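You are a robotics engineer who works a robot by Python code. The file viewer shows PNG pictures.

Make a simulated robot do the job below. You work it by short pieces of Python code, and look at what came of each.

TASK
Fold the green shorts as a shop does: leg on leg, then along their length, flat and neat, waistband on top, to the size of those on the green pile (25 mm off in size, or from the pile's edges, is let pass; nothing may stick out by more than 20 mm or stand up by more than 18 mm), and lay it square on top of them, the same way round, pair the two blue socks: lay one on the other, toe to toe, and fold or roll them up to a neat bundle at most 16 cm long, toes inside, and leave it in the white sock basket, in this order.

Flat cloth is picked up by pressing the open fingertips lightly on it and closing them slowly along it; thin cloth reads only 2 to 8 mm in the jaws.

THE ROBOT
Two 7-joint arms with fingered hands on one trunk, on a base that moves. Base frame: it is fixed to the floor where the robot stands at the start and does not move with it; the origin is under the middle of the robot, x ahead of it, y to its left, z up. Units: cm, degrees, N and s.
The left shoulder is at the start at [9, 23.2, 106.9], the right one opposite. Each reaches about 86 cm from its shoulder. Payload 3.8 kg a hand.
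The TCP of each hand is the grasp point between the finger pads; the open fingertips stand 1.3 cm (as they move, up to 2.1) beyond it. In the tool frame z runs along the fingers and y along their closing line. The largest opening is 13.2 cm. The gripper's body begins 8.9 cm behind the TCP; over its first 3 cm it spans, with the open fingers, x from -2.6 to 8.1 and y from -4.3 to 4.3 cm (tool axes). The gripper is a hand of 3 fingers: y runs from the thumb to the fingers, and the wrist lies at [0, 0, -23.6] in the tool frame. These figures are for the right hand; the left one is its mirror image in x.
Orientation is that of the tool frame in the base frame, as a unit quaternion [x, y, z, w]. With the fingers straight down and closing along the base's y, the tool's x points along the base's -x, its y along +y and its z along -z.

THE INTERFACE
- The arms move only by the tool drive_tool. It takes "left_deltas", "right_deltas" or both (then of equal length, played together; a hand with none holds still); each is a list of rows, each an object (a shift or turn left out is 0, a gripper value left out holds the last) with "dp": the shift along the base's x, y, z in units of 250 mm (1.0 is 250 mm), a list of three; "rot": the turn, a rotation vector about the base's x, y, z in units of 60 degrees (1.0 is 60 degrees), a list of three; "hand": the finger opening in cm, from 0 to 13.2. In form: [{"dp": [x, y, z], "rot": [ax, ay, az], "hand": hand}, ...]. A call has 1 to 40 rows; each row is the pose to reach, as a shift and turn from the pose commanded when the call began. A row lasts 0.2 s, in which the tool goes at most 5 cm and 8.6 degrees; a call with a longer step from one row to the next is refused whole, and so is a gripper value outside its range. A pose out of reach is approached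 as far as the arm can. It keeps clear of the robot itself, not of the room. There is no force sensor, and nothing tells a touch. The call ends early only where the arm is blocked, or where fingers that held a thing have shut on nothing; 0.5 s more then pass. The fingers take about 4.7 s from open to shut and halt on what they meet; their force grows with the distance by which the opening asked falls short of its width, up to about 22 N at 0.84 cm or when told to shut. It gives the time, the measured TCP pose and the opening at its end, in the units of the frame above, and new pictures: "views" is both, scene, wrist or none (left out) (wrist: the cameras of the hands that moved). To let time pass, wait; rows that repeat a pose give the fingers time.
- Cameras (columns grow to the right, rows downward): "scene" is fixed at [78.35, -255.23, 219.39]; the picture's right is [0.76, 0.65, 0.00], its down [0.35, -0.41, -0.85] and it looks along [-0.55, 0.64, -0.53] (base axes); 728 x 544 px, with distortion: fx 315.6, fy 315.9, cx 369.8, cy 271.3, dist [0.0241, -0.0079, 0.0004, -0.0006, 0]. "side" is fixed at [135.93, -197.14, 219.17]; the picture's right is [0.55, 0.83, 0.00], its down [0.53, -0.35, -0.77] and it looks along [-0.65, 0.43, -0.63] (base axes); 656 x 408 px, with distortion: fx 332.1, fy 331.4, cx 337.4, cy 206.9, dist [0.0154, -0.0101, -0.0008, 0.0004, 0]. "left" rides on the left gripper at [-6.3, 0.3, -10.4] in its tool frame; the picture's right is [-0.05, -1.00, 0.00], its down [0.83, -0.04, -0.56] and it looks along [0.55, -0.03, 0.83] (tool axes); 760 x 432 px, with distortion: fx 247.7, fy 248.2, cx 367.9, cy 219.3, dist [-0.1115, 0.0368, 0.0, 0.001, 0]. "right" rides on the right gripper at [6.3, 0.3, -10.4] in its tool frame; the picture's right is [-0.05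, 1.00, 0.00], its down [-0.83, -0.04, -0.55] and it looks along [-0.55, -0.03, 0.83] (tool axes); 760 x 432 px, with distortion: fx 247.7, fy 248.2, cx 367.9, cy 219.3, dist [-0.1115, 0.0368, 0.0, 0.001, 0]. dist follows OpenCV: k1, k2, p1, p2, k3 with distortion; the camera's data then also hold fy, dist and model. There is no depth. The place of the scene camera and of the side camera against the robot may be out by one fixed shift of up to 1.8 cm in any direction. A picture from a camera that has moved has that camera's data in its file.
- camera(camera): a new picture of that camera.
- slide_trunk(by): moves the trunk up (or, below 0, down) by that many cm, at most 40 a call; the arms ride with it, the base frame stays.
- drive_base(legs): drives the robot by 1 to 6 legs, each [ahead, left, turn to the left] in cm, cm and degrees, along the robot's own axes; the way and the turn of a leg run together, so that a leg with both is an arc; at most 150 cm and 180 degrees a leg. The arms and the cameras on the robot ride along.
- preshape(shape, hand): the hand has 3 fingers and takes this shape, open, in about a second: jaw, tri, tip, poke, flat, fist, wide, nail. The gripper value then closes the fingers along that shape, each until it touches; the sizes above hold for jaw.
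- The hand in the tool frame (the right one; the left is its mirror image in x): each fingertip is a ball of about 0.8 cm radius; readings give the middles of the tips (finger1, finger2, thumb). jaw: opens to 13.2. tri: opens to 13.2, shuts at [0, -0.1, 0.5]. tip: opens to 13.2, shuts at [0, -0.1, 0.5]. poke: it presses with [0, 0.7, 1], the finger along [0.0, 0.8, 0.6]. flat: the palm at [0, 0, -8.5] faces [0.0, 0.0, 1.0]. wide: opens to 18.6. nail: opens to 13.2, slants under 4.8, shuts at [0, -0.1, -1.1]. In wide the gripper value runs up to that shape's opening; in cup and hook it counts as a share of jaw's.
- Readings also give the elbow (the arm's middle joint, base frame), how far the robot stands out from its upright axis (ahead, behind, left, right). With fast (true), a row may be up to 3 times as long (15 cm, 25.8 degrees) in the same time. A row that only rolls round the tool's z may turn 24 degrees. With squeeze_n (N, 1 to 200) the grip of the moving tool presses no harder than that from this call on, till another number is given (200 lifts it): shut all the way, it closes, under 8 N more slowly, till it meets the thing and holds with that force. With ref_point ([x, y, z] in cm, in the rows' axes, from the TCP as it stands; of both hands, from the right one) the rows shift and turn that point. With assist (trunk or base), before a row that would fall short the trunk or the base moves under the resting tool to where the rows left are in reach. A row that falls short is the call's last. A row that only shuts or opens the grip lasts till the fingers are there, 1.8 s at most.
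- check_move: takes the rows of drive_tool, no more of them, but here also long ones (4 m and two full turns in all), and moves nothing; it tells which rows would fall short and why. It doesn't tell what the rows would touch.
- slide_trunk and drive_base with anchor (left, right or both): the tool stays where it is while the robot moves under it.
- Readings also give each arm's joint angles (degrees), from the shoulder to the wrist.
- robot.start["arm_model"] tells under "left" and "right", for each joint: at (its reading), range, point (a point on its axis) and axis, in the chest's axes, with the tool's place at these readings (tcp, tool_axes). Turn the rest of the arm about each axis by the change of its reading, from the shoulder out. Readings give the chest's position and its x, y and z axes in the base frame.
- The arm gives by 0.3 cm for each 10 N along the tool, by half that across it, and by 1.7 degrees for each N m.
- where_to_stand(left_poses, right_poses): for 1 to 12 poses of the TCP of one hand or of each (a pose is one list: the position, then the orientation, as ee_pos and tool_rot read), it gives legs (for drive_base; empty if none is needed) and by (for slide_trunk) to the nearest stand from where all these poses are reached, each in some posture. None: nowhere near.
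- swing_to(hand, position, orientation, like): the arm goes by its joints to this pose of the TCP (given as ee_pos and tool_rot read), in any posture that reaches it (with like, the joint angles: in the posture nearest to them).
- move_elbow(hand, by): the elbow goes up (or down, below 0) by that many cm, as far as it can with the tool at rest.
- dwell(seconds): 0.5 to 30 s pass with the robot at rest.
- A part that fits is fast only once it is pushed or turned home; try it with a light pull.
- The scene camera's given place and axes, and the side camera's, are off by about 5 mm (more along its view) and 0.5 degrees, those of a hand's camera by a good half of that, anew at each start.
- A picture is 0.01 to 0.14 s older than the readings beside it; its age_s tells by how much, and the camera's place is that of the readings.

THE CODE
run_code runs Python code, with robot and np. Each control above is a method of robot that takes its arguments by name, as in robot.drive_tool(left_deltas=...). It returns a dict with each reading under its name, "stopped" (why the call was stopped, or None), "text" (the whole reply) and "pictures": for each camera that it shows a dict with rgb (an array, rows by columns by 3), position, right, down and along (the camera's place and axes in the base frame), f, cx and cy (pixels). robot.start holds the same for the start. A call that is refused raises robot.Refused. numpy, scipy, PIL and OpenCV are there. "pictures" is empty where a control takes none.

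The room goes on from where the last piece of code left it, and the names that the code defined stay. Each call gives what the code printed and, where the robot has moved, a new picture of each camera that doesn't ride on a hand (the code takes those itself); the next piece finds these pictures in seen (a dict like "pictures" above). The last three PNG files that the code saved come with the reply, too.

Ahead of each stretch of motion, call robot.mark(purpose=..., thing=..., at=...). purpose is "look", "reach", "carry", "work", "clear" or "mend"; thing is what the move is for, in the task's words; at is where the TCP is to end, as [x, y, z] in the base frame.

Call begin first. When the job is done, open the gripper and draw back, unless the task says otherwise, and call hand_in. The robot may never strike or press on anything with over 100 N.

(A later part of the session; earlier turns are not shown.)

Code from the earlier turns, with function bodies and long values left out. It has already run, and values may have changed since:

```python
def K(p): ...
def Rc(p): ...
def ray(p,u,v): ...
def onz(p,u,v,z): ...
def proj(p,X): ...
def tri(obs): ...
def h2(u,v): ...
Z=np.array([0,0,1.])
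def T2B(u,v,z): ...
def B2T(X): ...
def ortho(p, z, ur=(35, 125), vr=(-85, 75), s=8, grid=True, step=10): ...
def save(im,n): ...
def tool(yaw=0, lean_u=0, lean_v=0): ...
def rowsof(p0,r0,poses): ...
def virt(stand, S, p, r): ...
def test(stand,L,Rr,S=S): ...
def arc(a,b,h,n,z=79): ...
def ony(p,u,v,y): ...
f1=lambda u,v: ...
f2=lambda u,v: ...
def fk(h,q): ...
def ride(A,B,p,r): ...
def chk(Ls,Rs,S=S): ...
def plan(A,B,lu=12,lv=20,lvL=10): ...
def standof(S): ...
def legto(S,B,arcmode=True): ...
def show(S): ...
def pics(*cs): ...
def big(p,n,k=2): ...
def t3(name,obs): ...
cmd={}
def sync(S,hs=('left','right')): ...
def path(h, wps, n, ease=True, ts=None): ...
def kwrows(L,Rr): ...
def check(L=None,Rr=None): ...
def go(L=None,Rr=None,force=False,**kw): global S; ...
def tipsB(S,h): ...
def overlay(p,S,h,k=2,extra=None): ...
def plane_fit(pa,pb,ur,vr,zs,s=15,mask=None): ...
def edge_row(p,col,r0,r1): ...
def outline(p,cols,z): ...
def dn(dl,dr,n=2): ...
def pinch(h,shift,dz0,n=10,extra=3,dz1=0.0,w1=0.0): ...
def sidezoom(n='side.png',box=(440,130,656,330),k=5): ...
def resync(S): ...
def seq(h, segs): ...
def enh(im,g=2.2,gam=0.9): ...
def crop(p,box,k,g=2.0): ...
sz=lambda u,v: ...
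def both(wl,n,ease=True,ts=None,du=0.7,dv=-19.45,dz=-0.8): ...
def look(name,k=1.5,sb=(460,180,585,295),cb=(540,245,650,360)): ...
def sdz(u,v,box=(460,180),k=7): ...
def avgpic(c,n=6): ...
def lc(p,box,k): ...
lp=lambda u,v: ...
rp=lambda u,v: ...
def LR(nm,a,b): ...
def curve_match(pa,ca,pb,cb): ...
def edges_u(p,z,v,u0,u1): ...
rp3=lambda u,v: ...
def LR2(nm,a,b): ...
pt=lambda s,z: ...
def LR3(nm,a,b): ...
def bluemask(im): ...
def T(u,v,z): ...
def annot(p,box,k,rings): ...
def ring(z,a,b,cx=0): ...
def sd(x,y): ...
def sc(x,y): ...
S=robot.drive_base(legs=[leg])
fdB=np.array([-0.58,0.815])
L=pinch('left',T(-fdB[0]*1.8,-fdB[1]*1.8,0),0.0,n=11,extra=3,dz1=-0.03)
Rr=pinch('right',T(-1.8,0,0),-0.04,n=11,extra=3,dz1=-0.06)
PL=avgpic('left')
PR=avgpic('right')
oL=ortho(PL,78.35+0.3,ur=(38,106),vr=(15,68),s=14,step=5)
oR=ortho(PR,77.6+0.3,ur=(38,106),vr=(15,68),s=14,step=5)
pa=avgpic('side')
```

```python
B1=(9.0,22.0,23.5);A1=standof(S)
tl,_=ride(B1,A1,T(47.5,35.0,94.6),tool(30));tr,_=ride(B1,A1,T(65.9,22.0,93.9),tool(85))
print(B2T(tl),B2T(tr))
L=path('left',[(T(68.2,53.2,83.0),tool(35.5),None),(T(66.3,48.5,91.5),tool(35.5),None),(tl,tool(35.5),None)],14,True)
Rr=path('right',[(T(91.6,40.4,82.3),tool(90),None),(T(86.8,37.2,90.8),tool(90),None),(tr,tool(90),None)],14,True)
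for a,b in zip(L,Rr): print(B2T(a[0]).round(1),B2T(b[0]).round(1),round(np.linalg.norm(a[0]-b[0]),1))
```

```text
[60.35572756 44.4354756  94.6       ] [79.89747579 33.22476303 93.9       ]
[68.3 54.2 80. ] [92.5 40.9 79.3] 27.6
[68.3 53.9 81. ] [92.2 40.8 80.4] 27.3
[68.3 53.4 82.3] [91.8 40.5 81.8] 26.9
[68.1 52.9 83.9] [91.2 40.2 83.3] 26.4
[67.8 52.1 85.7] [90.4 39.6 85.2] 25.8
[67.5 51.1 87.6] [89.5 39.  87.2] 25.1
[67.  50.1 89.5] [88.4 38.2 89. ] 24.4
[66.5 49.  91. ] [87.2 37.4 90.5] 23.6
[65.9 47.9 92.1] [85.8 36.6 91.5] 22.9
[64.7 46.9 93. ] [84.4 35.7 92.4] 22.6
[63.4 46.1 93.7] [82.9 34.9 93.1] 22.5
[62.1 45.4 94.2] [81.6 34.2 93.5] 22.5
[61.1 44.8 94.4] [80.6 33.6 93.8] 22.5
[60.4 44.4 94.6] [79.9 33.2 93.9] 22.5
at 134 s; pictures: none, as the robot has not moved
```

```python
robot.mark(purpose='carry',thing='blue sock',at=[float(x) for x in T(50.65,43.2,80.5)])
go(L,Rr)
PL=avgpic('left');PR=avgpic('right');pa=avgpic('side')
big(PL,'left.png',1.6);big(PR,'right.png',1.6)
save(annot(pa,(500,110,640,230),7,[]),'side.png')
```

```text
t 137.7 stopped None stand (np.float64(23.25), np.float64(27.87), np.float64(28.9)) chest [17.49, 36.52, 105.08]
left [60.34 44.36 94.66] w 0.65 tipsT [[60.86, 45.72, 94.36], [58.92, 44.29, 94.42], [60.66, 43.97, 94.63]] 
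    tips [[-1.21, 0.81, 0.3], [1.2, 0.77, 0.23], [-0.03, -0.5, 0.03]] q [137.1, 40.4, -79.0, 103.5, -68.8, 88.0, 9.1] elbow [ 44.6  69.8 118.2]
right [79.84 33.17 93.94] w 0.84 tipsT [[79.16, 31.92, 93.6], [79.02, 34.39, 93.72], [80.49, 33.21, 93.81]] 
    tips [[1.25, 0.67, 0.34], [-1.22, 0.82, 0.22], [-0.05, -0.65, 0.13]] q [117.9, 75.0, -69.7, 100.0, 103.3, -97.9, -97.1] elbow [ 73.3   4.3 112.7]
left meas-cmd [-0.01 -0.08  0.06] rot [ 0.04 -0.23  0.05]
right meas-cmd [-0.06 -0.06  0.04] rot [ 0.16 -0.02 -0.2 ]
Traceback (most recent call last):
  File "code68", line 4, in <module>
    big(PL,'left.png',1.6);big(PR,'right.png',1.6)
    ~~~^^^^^^^^^^^^^^^^^^^
  File "code7", line 25, in big
    def big(p,n,k=2): Image.fromarray(p['rgb']).resize((p['rgb'].shape[1]*k,p['rgb'].shape[0]*k),Image.BICUBIC).save(n)
                      ~~~~~~~~~~~~~~~~~~~~~~~~~~~~~~~~^^^^^^^^^^^^^^^^^^^^^^^^^^^^^^^^^^^^^^^^^^^^^^^^^^^^^^^^^
TypeError: 'float' object cannot be interpreted as an integer
at 139 s; pictures: scene, side
```

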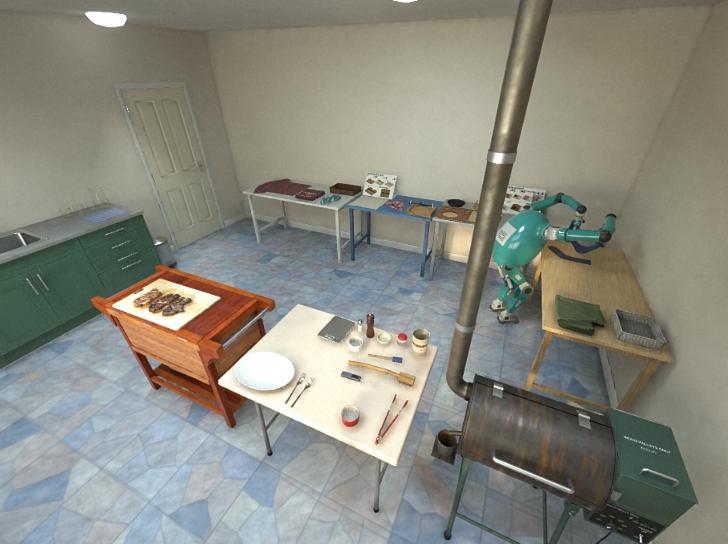

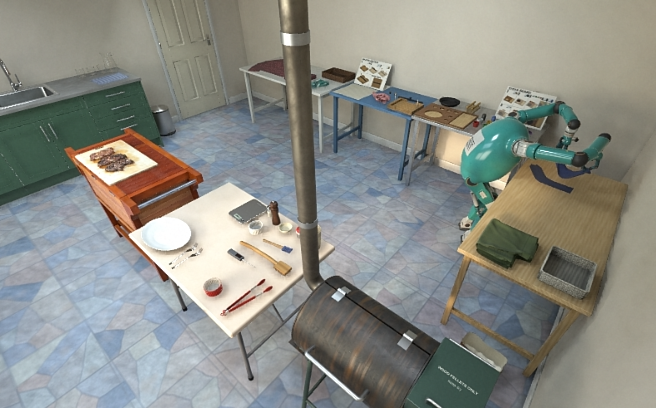

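```python
big(PL,'left.png',2);big(PR,'right.png',2)
save(annot(pa,(500,110,640,230),7,[]),'side.png')
```

```text
at 139 s; pictures: left.png, right.png, side.png
```

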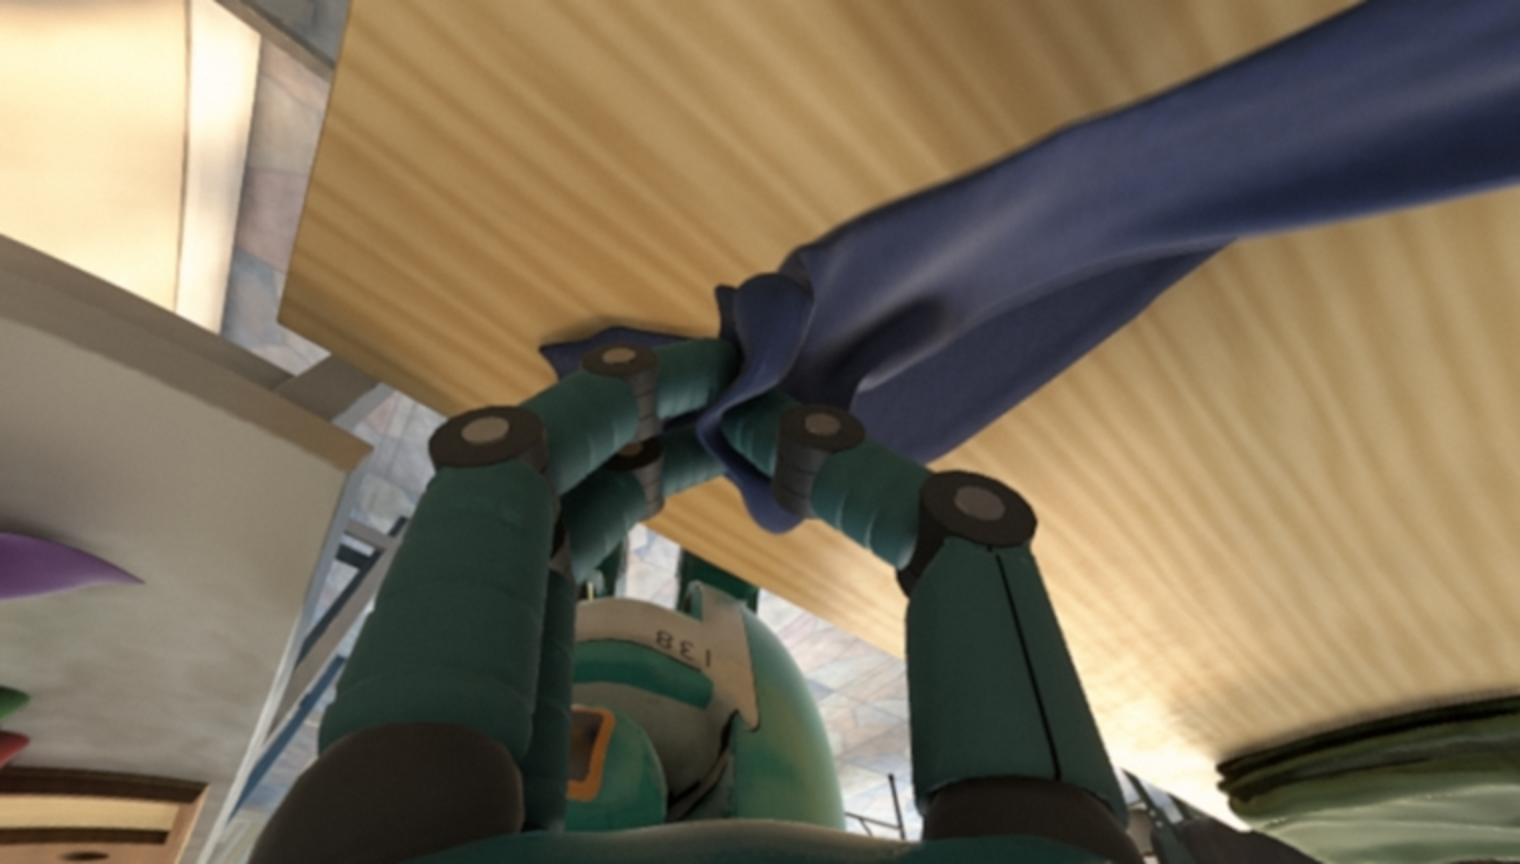

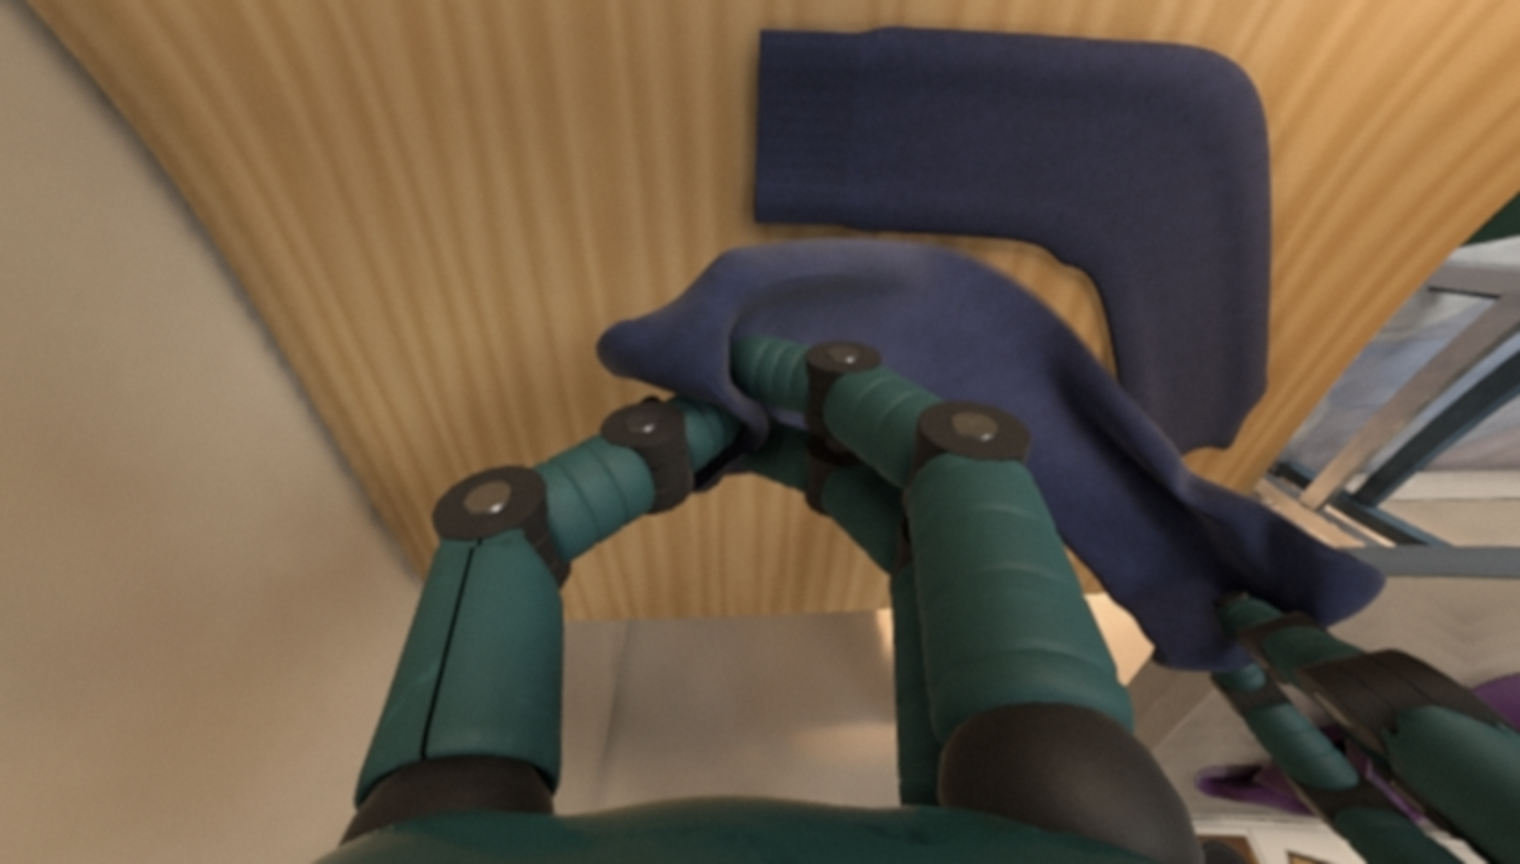

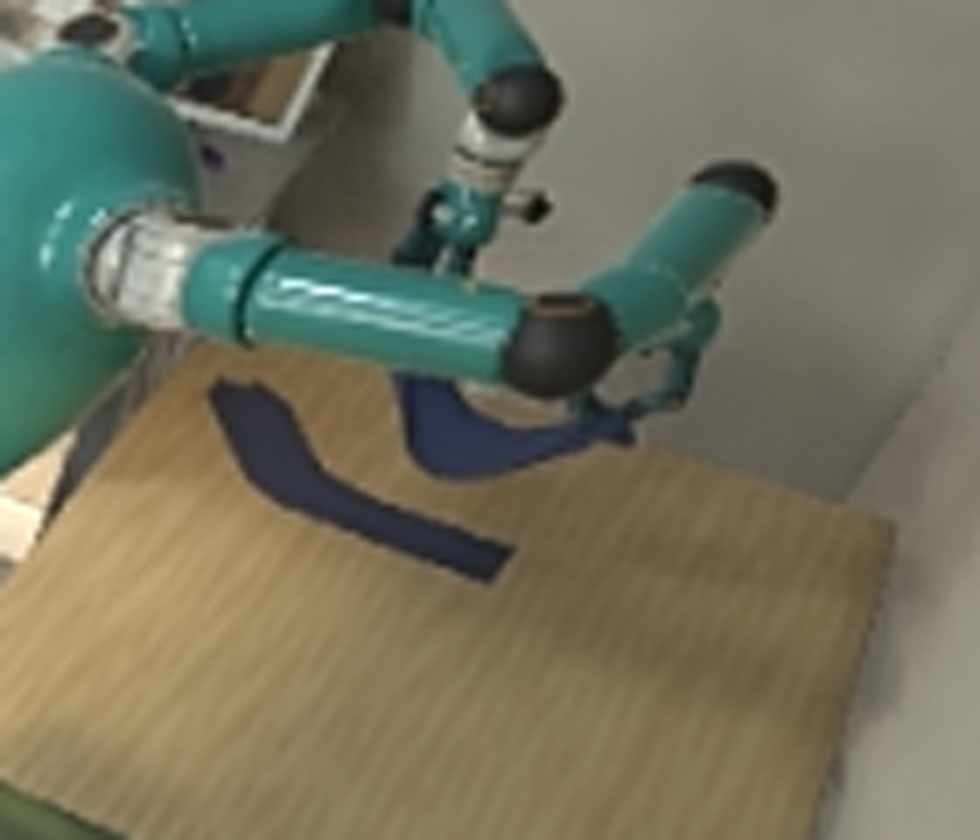

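```python
for px in [(940,248),(1000,275),(1050,315)]:
  for sp in [(425,468),(450,478),(490,475)]:
    X,res=tri([(PR,*h2(*px)),(pa,sp[0]/7+500-0.5,sp[1]/7+110-0.5)])
    Xt=B2T(X); print(px,sp,Xt.round(1),res,np.linalg.norm(Xt-np.array([60.66,43,93.3])).round(1),np.linalg.norm(Xt-np.array([79.1,33.2,93.3])).round(1))
# side cam check with right TCP
print((np.array(proj(pa,np.array(S['right_ee_pos']))).ravel()[:2]+0.5-[500,110])*7)
pb=avgpic('scene');save(annot(pb,(530,190,640,290),8,[]),'scene.png')
```

```text
(940, 248) (425, 468) [69.6 32.5 81.8] [1.04, 1.04] 18.0 14.9
(940, 248) (450, 478) [71.1 32.1 82.4] [0.09, 0.09] 18.6 13.6
(940, 248) (490, 475) [73.2 31.1 85.1] [1.11, 1.11] 19.1 10.4
(1000, 275) (425, 468) [68.3 33.2 82.2] [0.41, 0.41] 16.7 15.5
(1000, 275) (450, 478) [69.9 32.6 83. ] [1.46, 1.46] 17.3 13.8
(1000, 275) (490, 475) [72.3 31.4 85.8] [2.27, 2.27] 18.1 10.3
(1050, 315) (425, 468) [67.4 34.2 82.7] [1.77, 1.77] 15.3 15.8
(1050, 315) (450, 478) [69.1 33.3 83.8] [2.73, 2.73] 16.0 13.8
(1050, 315) (490, 475) [71.7 31.8 86.7] [3.33, 3.33] 17.1 10.0
[601.35966061 407.55375871]
at 139 s; pictures: scene.png
```

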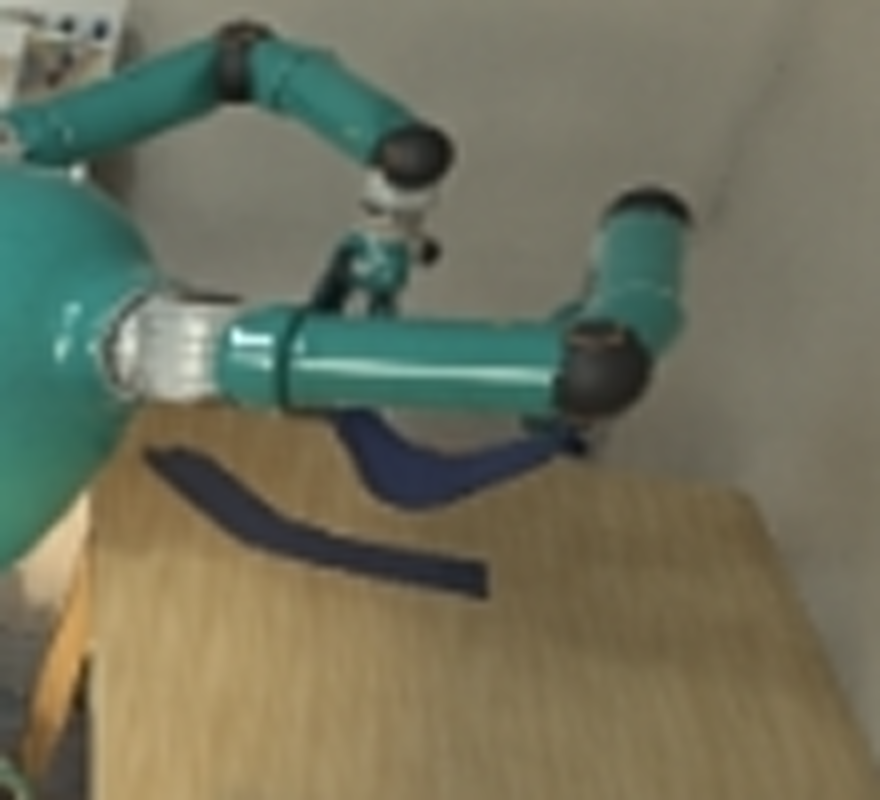

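```python
B1=(10.3,24.0,23.7)
leg=legto(S,B1);print(leg)
S=robot.drive_base(legs=[leg]);show(S);resync(S);print(standof(S),S['stopped'])
PL=avgpic('left');PR=avgpic('right');pa=avgpic('side')
big(PL,'left.png',2);big(PR,'right.png',2)
save(annot(pa,(480,110,620,230),7,[]),'side.png')
```

```text
[-13.322763423178044, 2.2708030405141333, -5.200000000000003]
t 140.5 stopped None stand (np.float64(9.83), np.float64(24.27), np.float64(23.8)) chest [6.32, 28.77, 105.1]
left [48.67 36.81 94.7 ] w 0.65 tipsT [[49.31, 38.12, 94.4], [47.24, 36.88, 94.47], [48.94, 36.39, 94.67]] 
    tips [[-1.21, 0.81, 0.3], [1.2, 0.77, 0.23], [-0.03, -0.5, 0.03]] q [137.1, 40.4, -79.0, 103.4, -68.7, 88.0, 9.0] elbow [ 35.5  63.6 118.2]
right [66.99 23.78 93.93] w 0.8 tipsT [[66.2, 22.61, 93.59], [66.29, 25.08, 93.71], [67.64, 23.77, 93.8]] 
    tips [[1.25, 0.67, 0.34], [-1.22, 0.82, 0.22], [-0.05, -0.65, 0.13]] q [117.9, 75.0, -69.7, 100.0, 103.4, -97.9, -97.2] elbow [ 57.7  -4.3 112.7]
(np.float64(9.83), np.float64(24.27), np.float64(23.8)) None
at 142 s; pictures: scene, side, left.png, right.png, side.png
```

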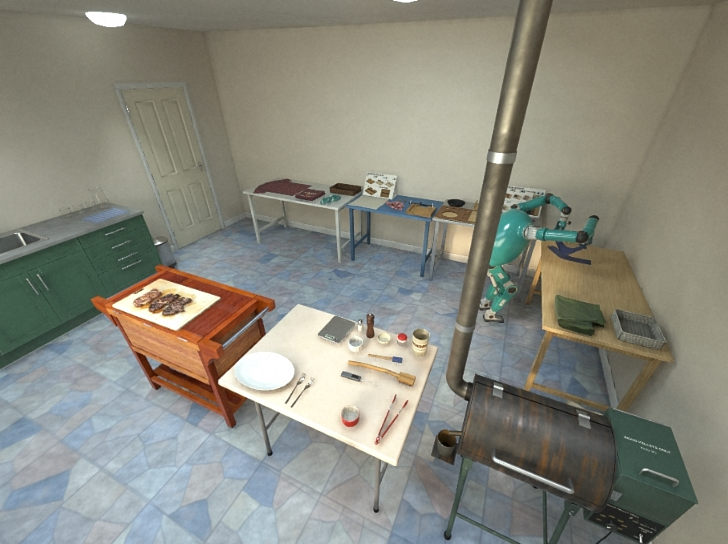

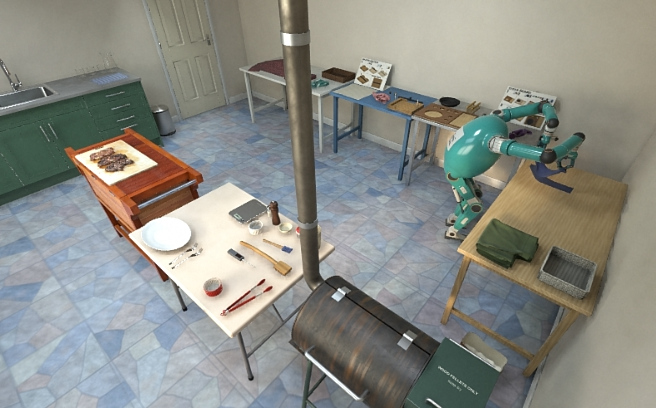

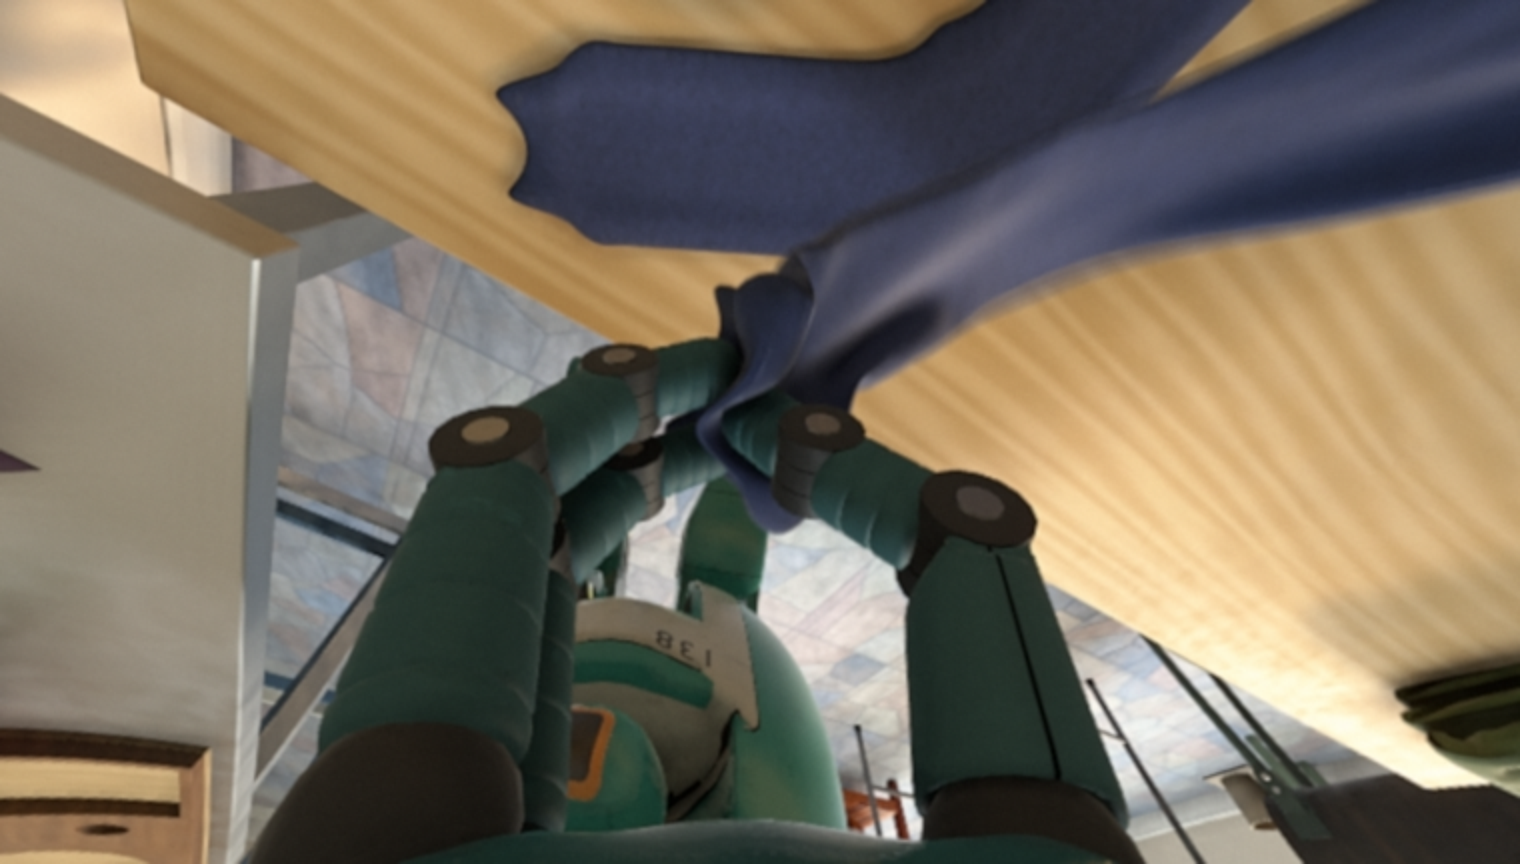

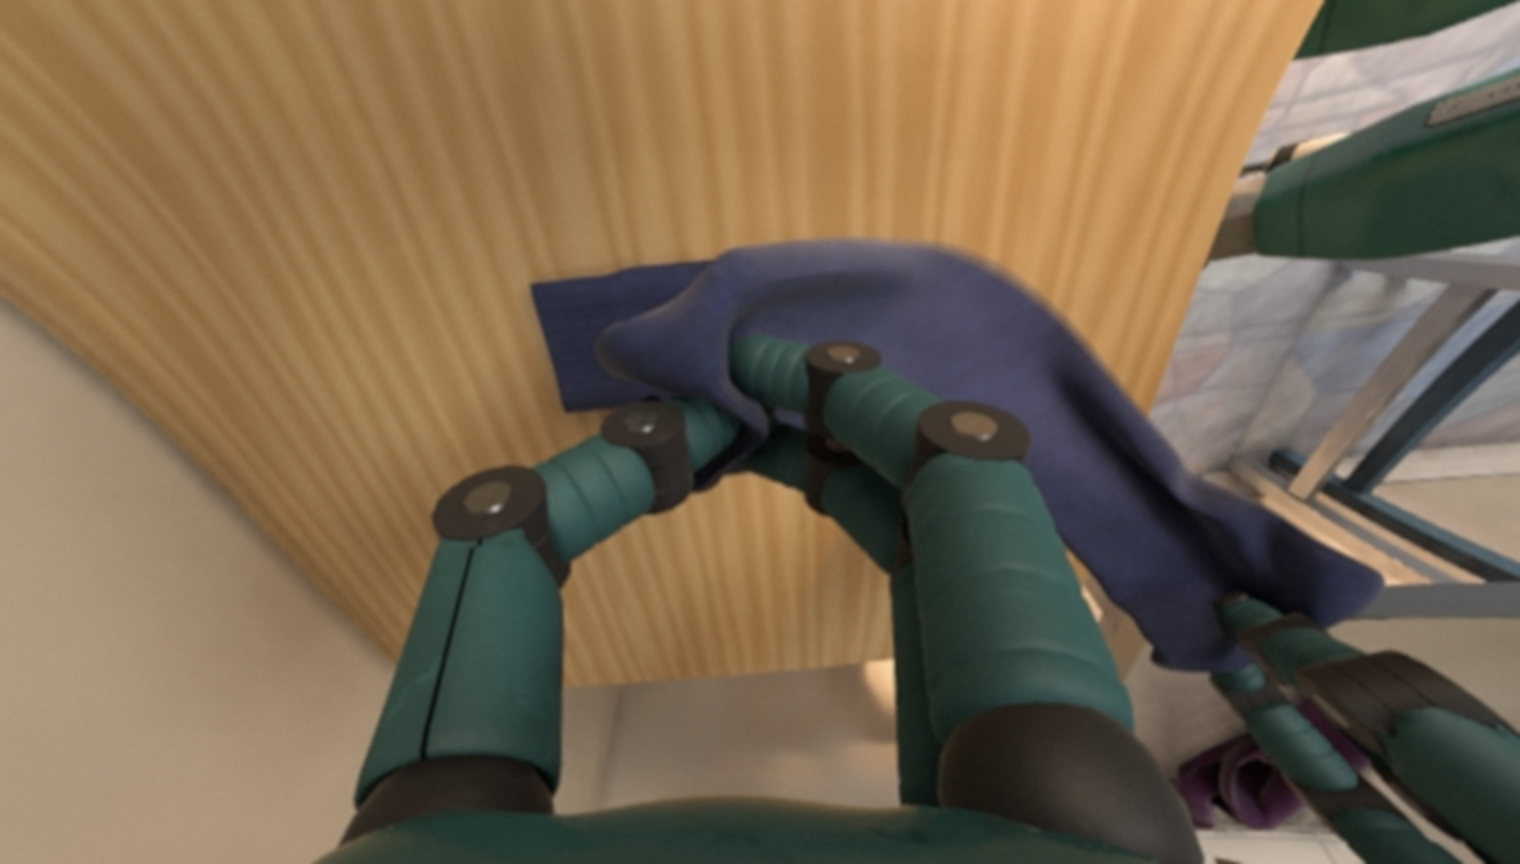

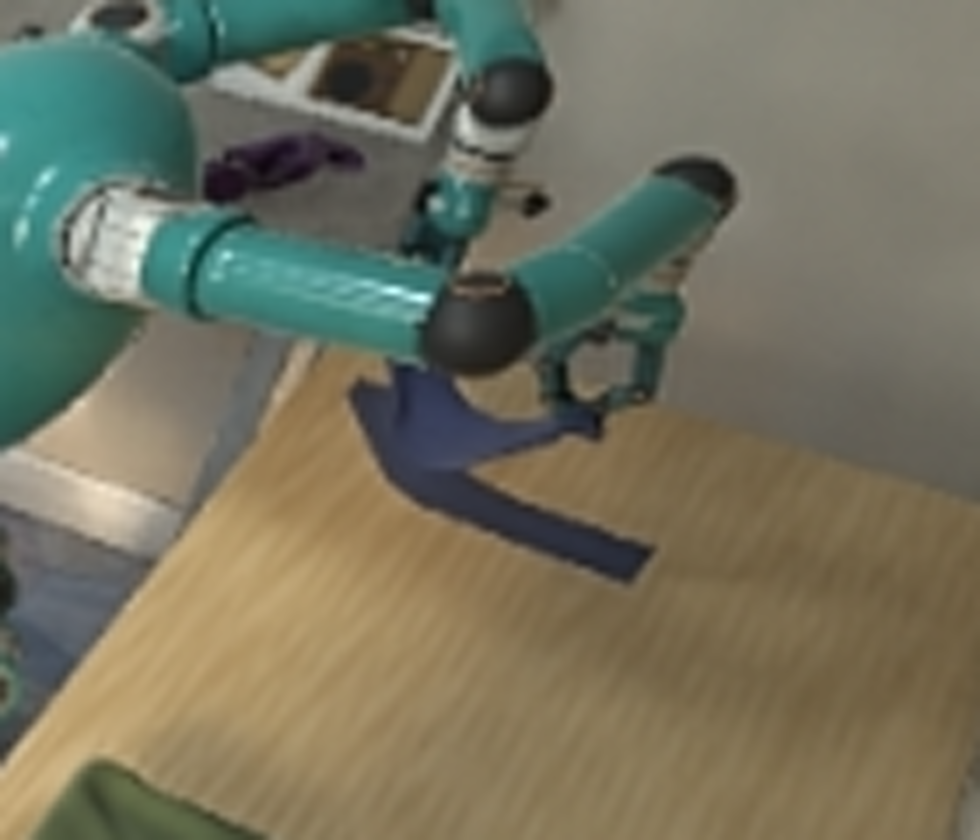

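```python
def uv(p,x,y,z): return B2T(onz(p,*h2(x,y),z))[:2].round(2)
zl,zr=78.6,77.85
print('toe tips L',uv(PL,497,94,zl),uv(PL,509,194,zl),'shoulders',uv(PL,590,42,zl),uv(PL,598,242,zl),'edges',uv(PL,880,60,zl),uv(PL,780,253,zl))
print('cuff R',uv(PR,531,285,zr),uv(PR,565,411,zr),'edge',uv(PR,700,262,zr))
# earlier full view of A from right camera is in the previous picture
save(np.hstack([ortho(PL,zl,ur=(40,85),vr=(15,58),s=16,step=5),ortho(PR,zr,ur=(40,85),vr=(15,58),s=16,step=5)]),'oLR.png')
```

```text
toe tips L [49.19 50.22] [45.34 48.18] shoulders [53.24 47.35] [45.57 43.26] edges [59.66 36.18] [50.19 34.95]
cuff R [78.22 23.43] [78.98 31.34] edge [68.92 23.77]
at 142 s; pictures: oLR.png
```

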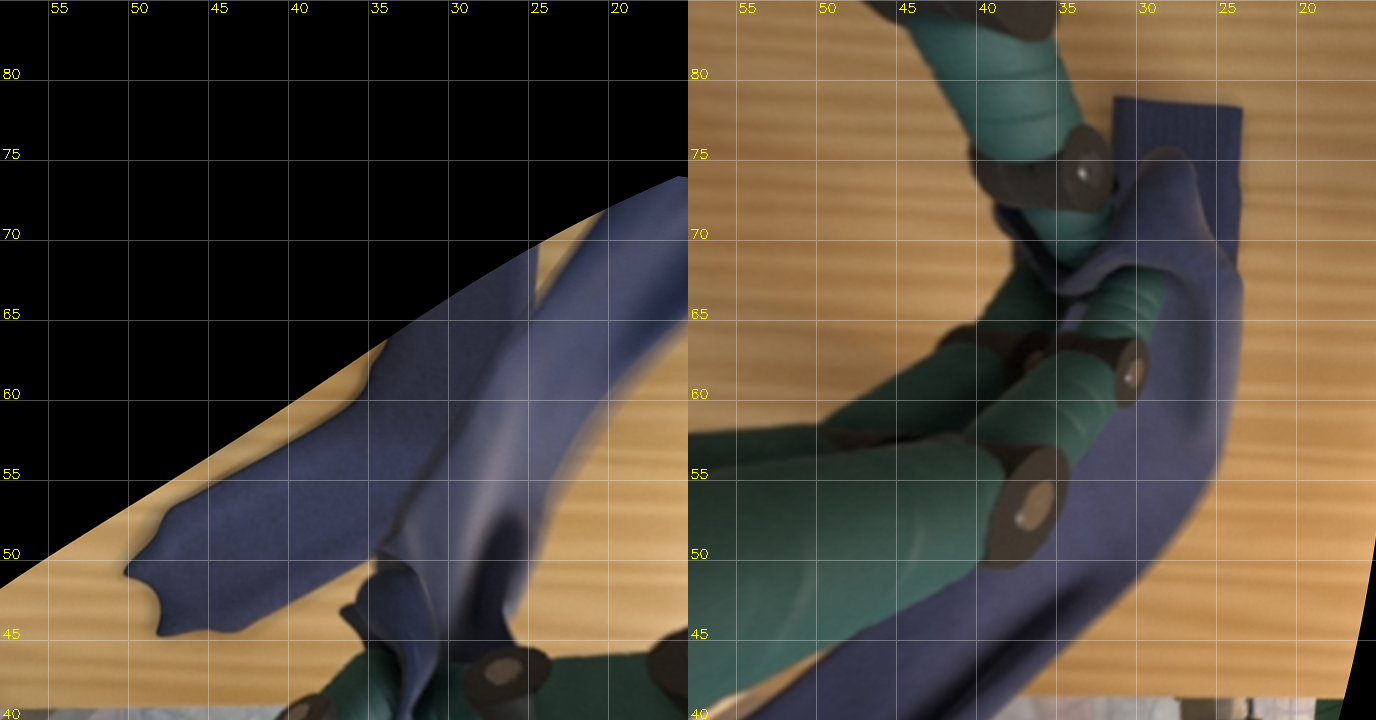

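```python
l0=B2T(cmd['left'][0]);r0=B2T(cmd['right'][0])
l1=np.array([50.8,43.05]);r1=np.array([72.3,27.95])
prof=[(10.0,0.12),(6.5,0.5),(3.5,0.84),(0.6,1.0)]
L=path('left',[(T(*(l0[:2]+(l1-l0[:2])*f),79.77+hh),tool(30.2),None) for hh,f in prof],16,True)
Rr=path('right',[(T(*(r0[:2]+(r1-r0[:2])*f),79.04+hh),tool(85),None) for hh,f in prof],16,True)
go(L,Rr)
def both(name='oLR.png',zl=78.8,zr=78.05,ur=(40,85),vr=(15,58),s=16):
    global PL,PR
    PL=avgpic('left');PR=avgpic('right')
    save(np.hstack([ortho(PL,zl,ur=ur,vr=vr,s=s,step=5),ortho(PR,zr,ur=ur,vr=vr,s=s,step=5)]),name)
    big(PL,'left.png',2);big(PR,'right.png',2)
both()
```

```text
t 145.4 stopped None stand (np.float64(9.78), np.float64(24.26), np.float64(23.8)) chest [6.33, 28.8, 105.18]
left [50.85 43.08 80.3 ] w 0.65 tipsT [[51.49, 44.39, 80.0], [49.42, 43.15, 80.07], [51.12, 42.66, 80.27]] 
    tips [[-1.21, 0.81, 0.3], [1.2, 0.77, 0.23], [-0.03, -0.5, 0.03]] q [122.4, 43.8, -88.7, 105.5, -84.5, 77.2, 3.4] elbow [ 35.2  67.7 110.3]
right [72.33 27.89 79.63] w 0.8 tipsT [[71.56, 26.7, 79.29], [71.63, 29.18, 79.41], [72.99, 27.88, 79.5]] 
    tips [[1.25, 0.67, 0.34], [-1.22, 0.82, 0.22], [-0.05, -0.65, 0.13]] q [106.5, 62.5, -75.6, 85.6, 92.0, -84.4, -104.1] elbow [ 59.8   0.8 106. ]
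left meas-cmd [ 0.05  0.03 -0.07] rot [ 0.23  0.03 -0.34]
right meas-cmd [ 0.03 -0.06 -0.01] rot [ 0.09  0.06 -0.1 ]
at 145 s; pictures: scene, side, oLR.png, left.png, right.png
```

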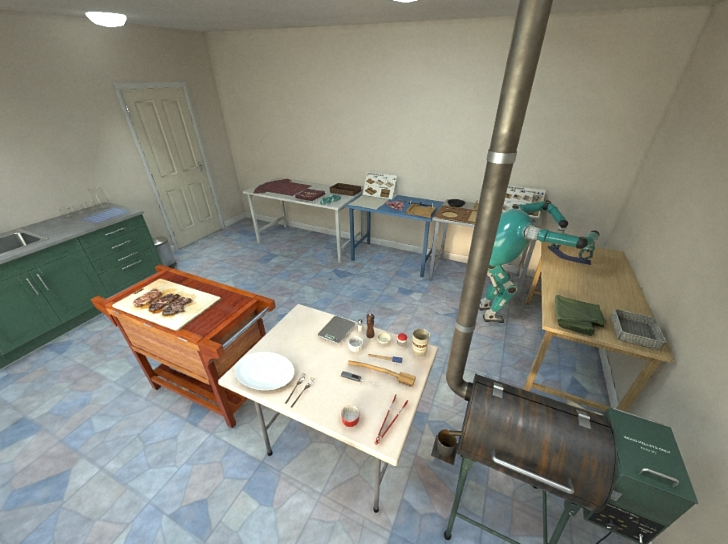

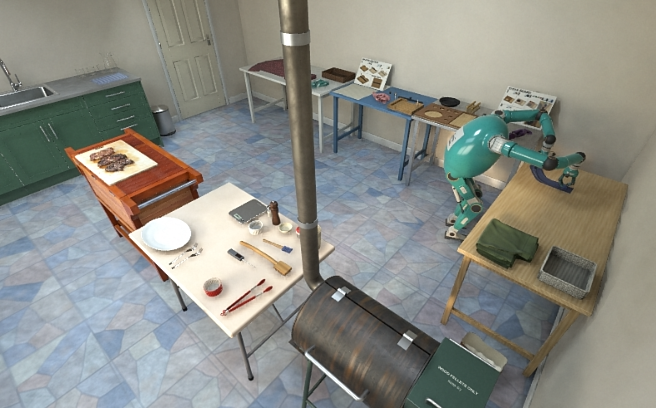

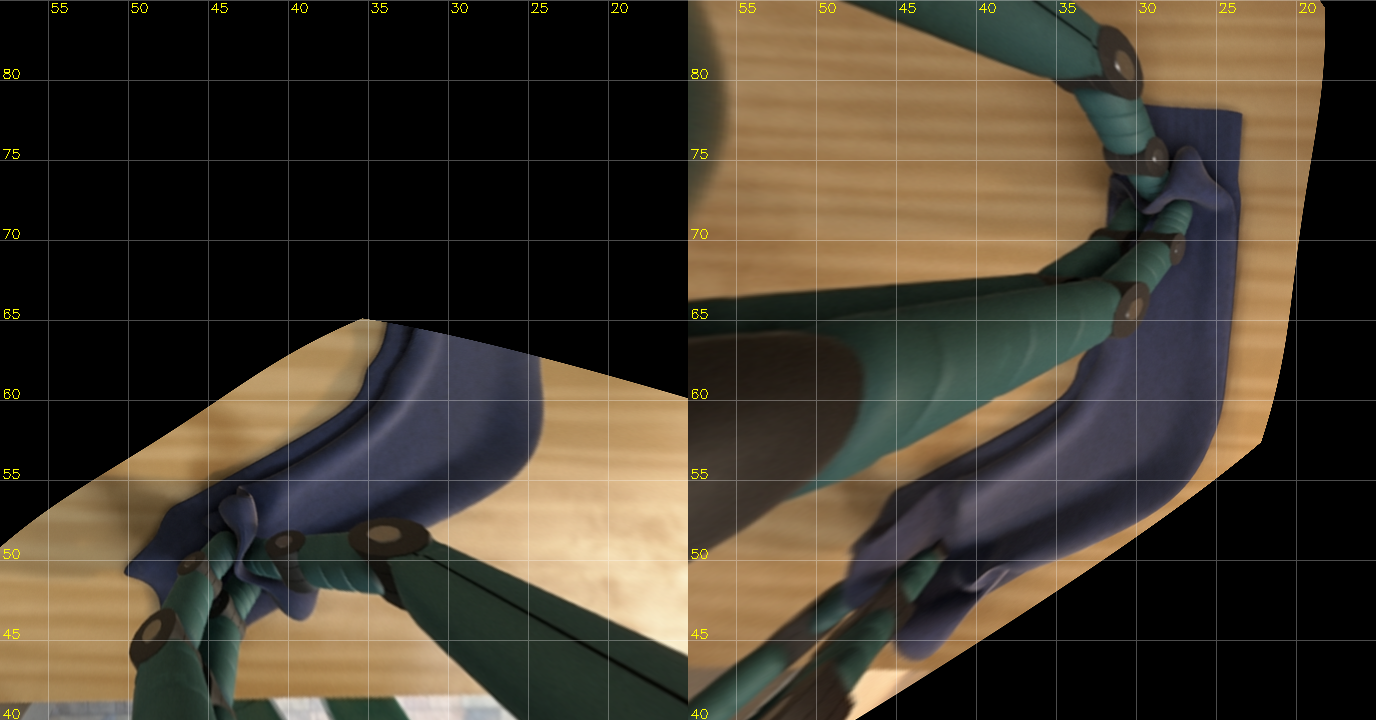

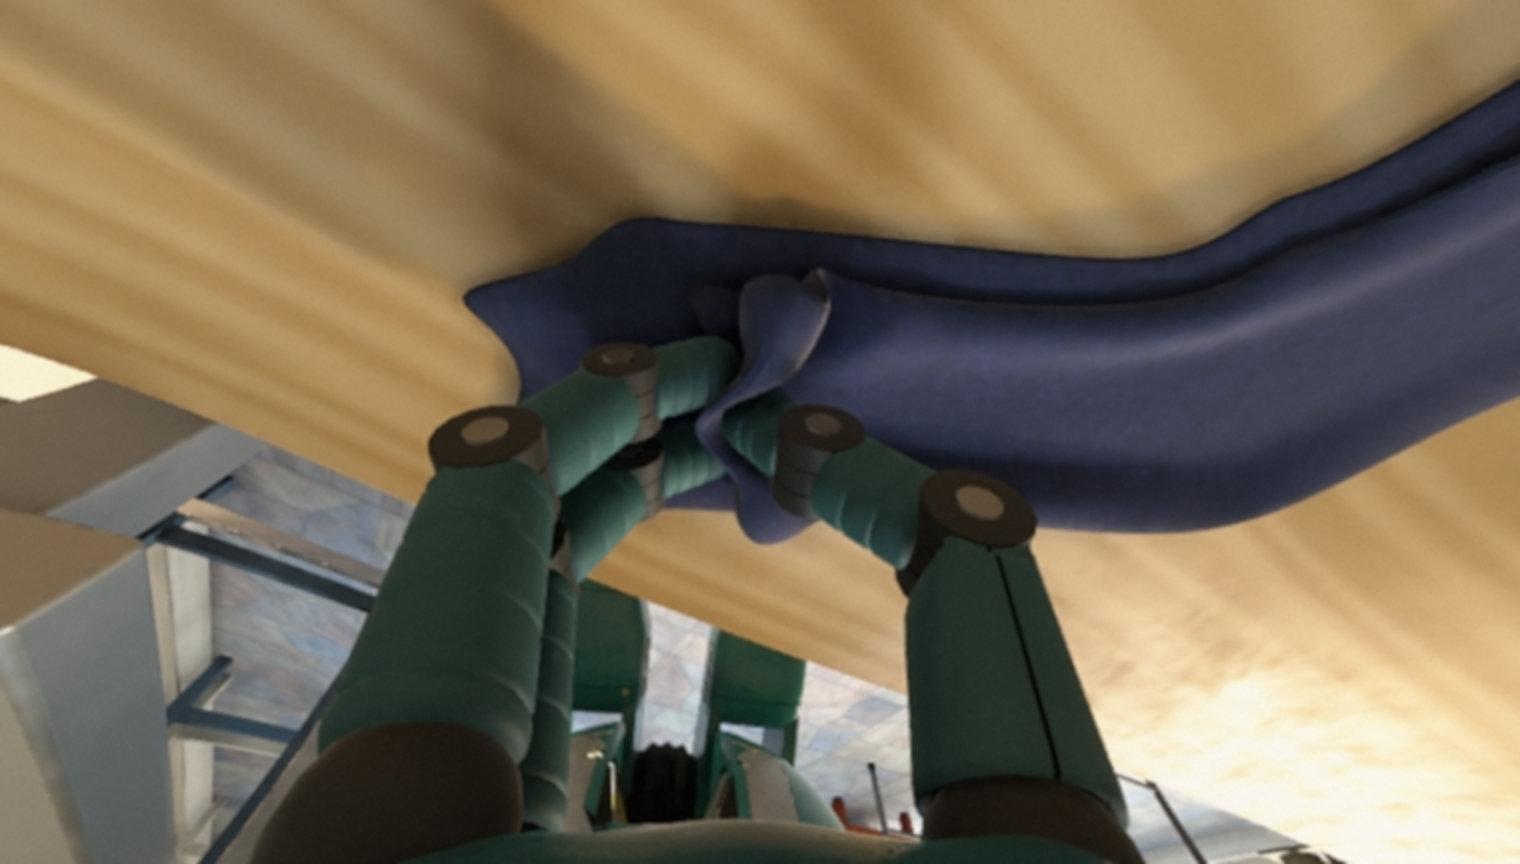

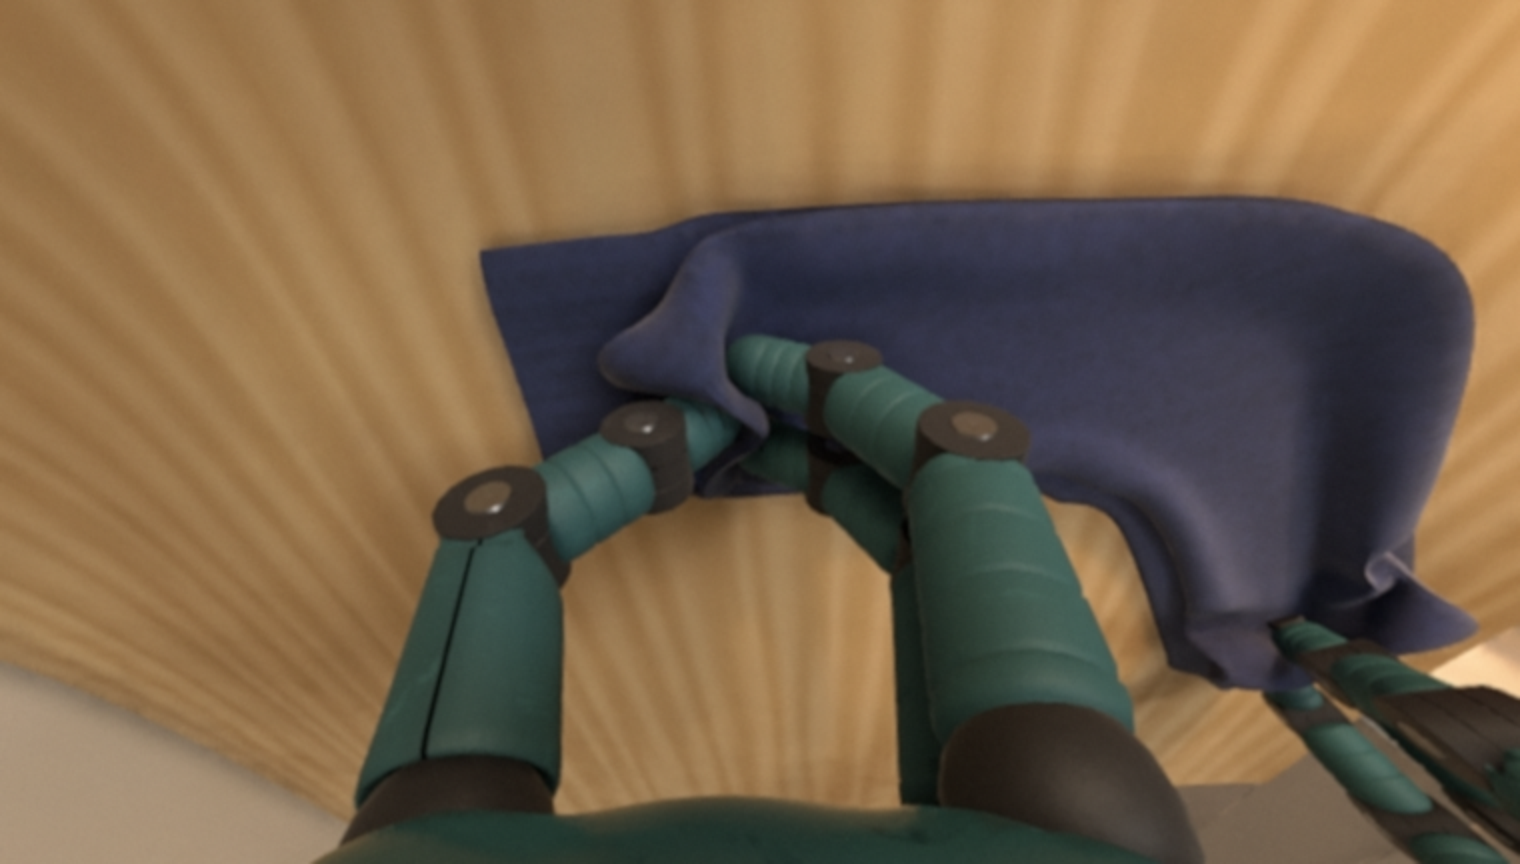

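```python
fd=np.array([-0.5,0.866]);ld=np.array([0.996,-0.09]);fn=np.array([0.866,0.5])
def release(h,shift,w,n=9,dz=0.0,dzt=2):
    p0,r,w0=cmd[h];out=[]
    for k in range(1,n+1):
        t=k/n
        out.append((p0+shift*t+Z*dz*min(1,k/dzt),r,0.8+(w-0.8)*t))
    return out
sL=fd*2.2+fn*0.35;sR=ld*2.2
L=release('left',T(sL[0],sL[1],0),5.0,10,-0.3);Rr=release('right',T(sR[0],sR[1],0),5.0,10,-0.3)
robot.mark(purpose='clear',thing='blue sock',at=[float(x) for x in L[-1][0]])
go(L,Rr)
both()
```

```text
t 147.9 stopped None stand (np.float64(9.78), np.float64(24.26), np.float64(23.8)) chest [6.3, 28.78, 105.18]
left [50.02 45.13 80.08] w 4.98 tipsT [[49.4, 48.57, 79.48], [47.29, 47.41, 79.55], [51.76, 42.21, 79.71]] 
    tips [[-1.19, 3.29, 0.61], [1.22, 3.34, 0.53], [-0.05, -3.4, 0.37]] q [121.4, 47.4, -88.9, 108.1, -85.1, 76.9, 2.3] elbow [ 33.9  69.4 110.3]
right [74.51 27.76 79.38] w 5.32 tipsT [[70.67, 26.87, 78.76], [71.0, 29.32, 78.85], [77.91, 27.43, 78.93]] 
    tips [[1.23, 3.74, 0.63], [-1.24, 3.63, 0.55], [0.03, -3.42, 0.44]] q [106.4, 60.8, -75.4, 79.4, 92.0, -84.7, -108.7] elbow [ 59.9   1.7 105.6]
left meas-cmd [ 0.01 -0.    0.01] rot [ 0.13 -0.1  -0.19]
right meas-cmd [0.02 0.01 0.04] rot [ 0.12  0.22 -0.1 ]
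at 148 s; pictures: scene, side, oLR.png, left.png, right.png
```

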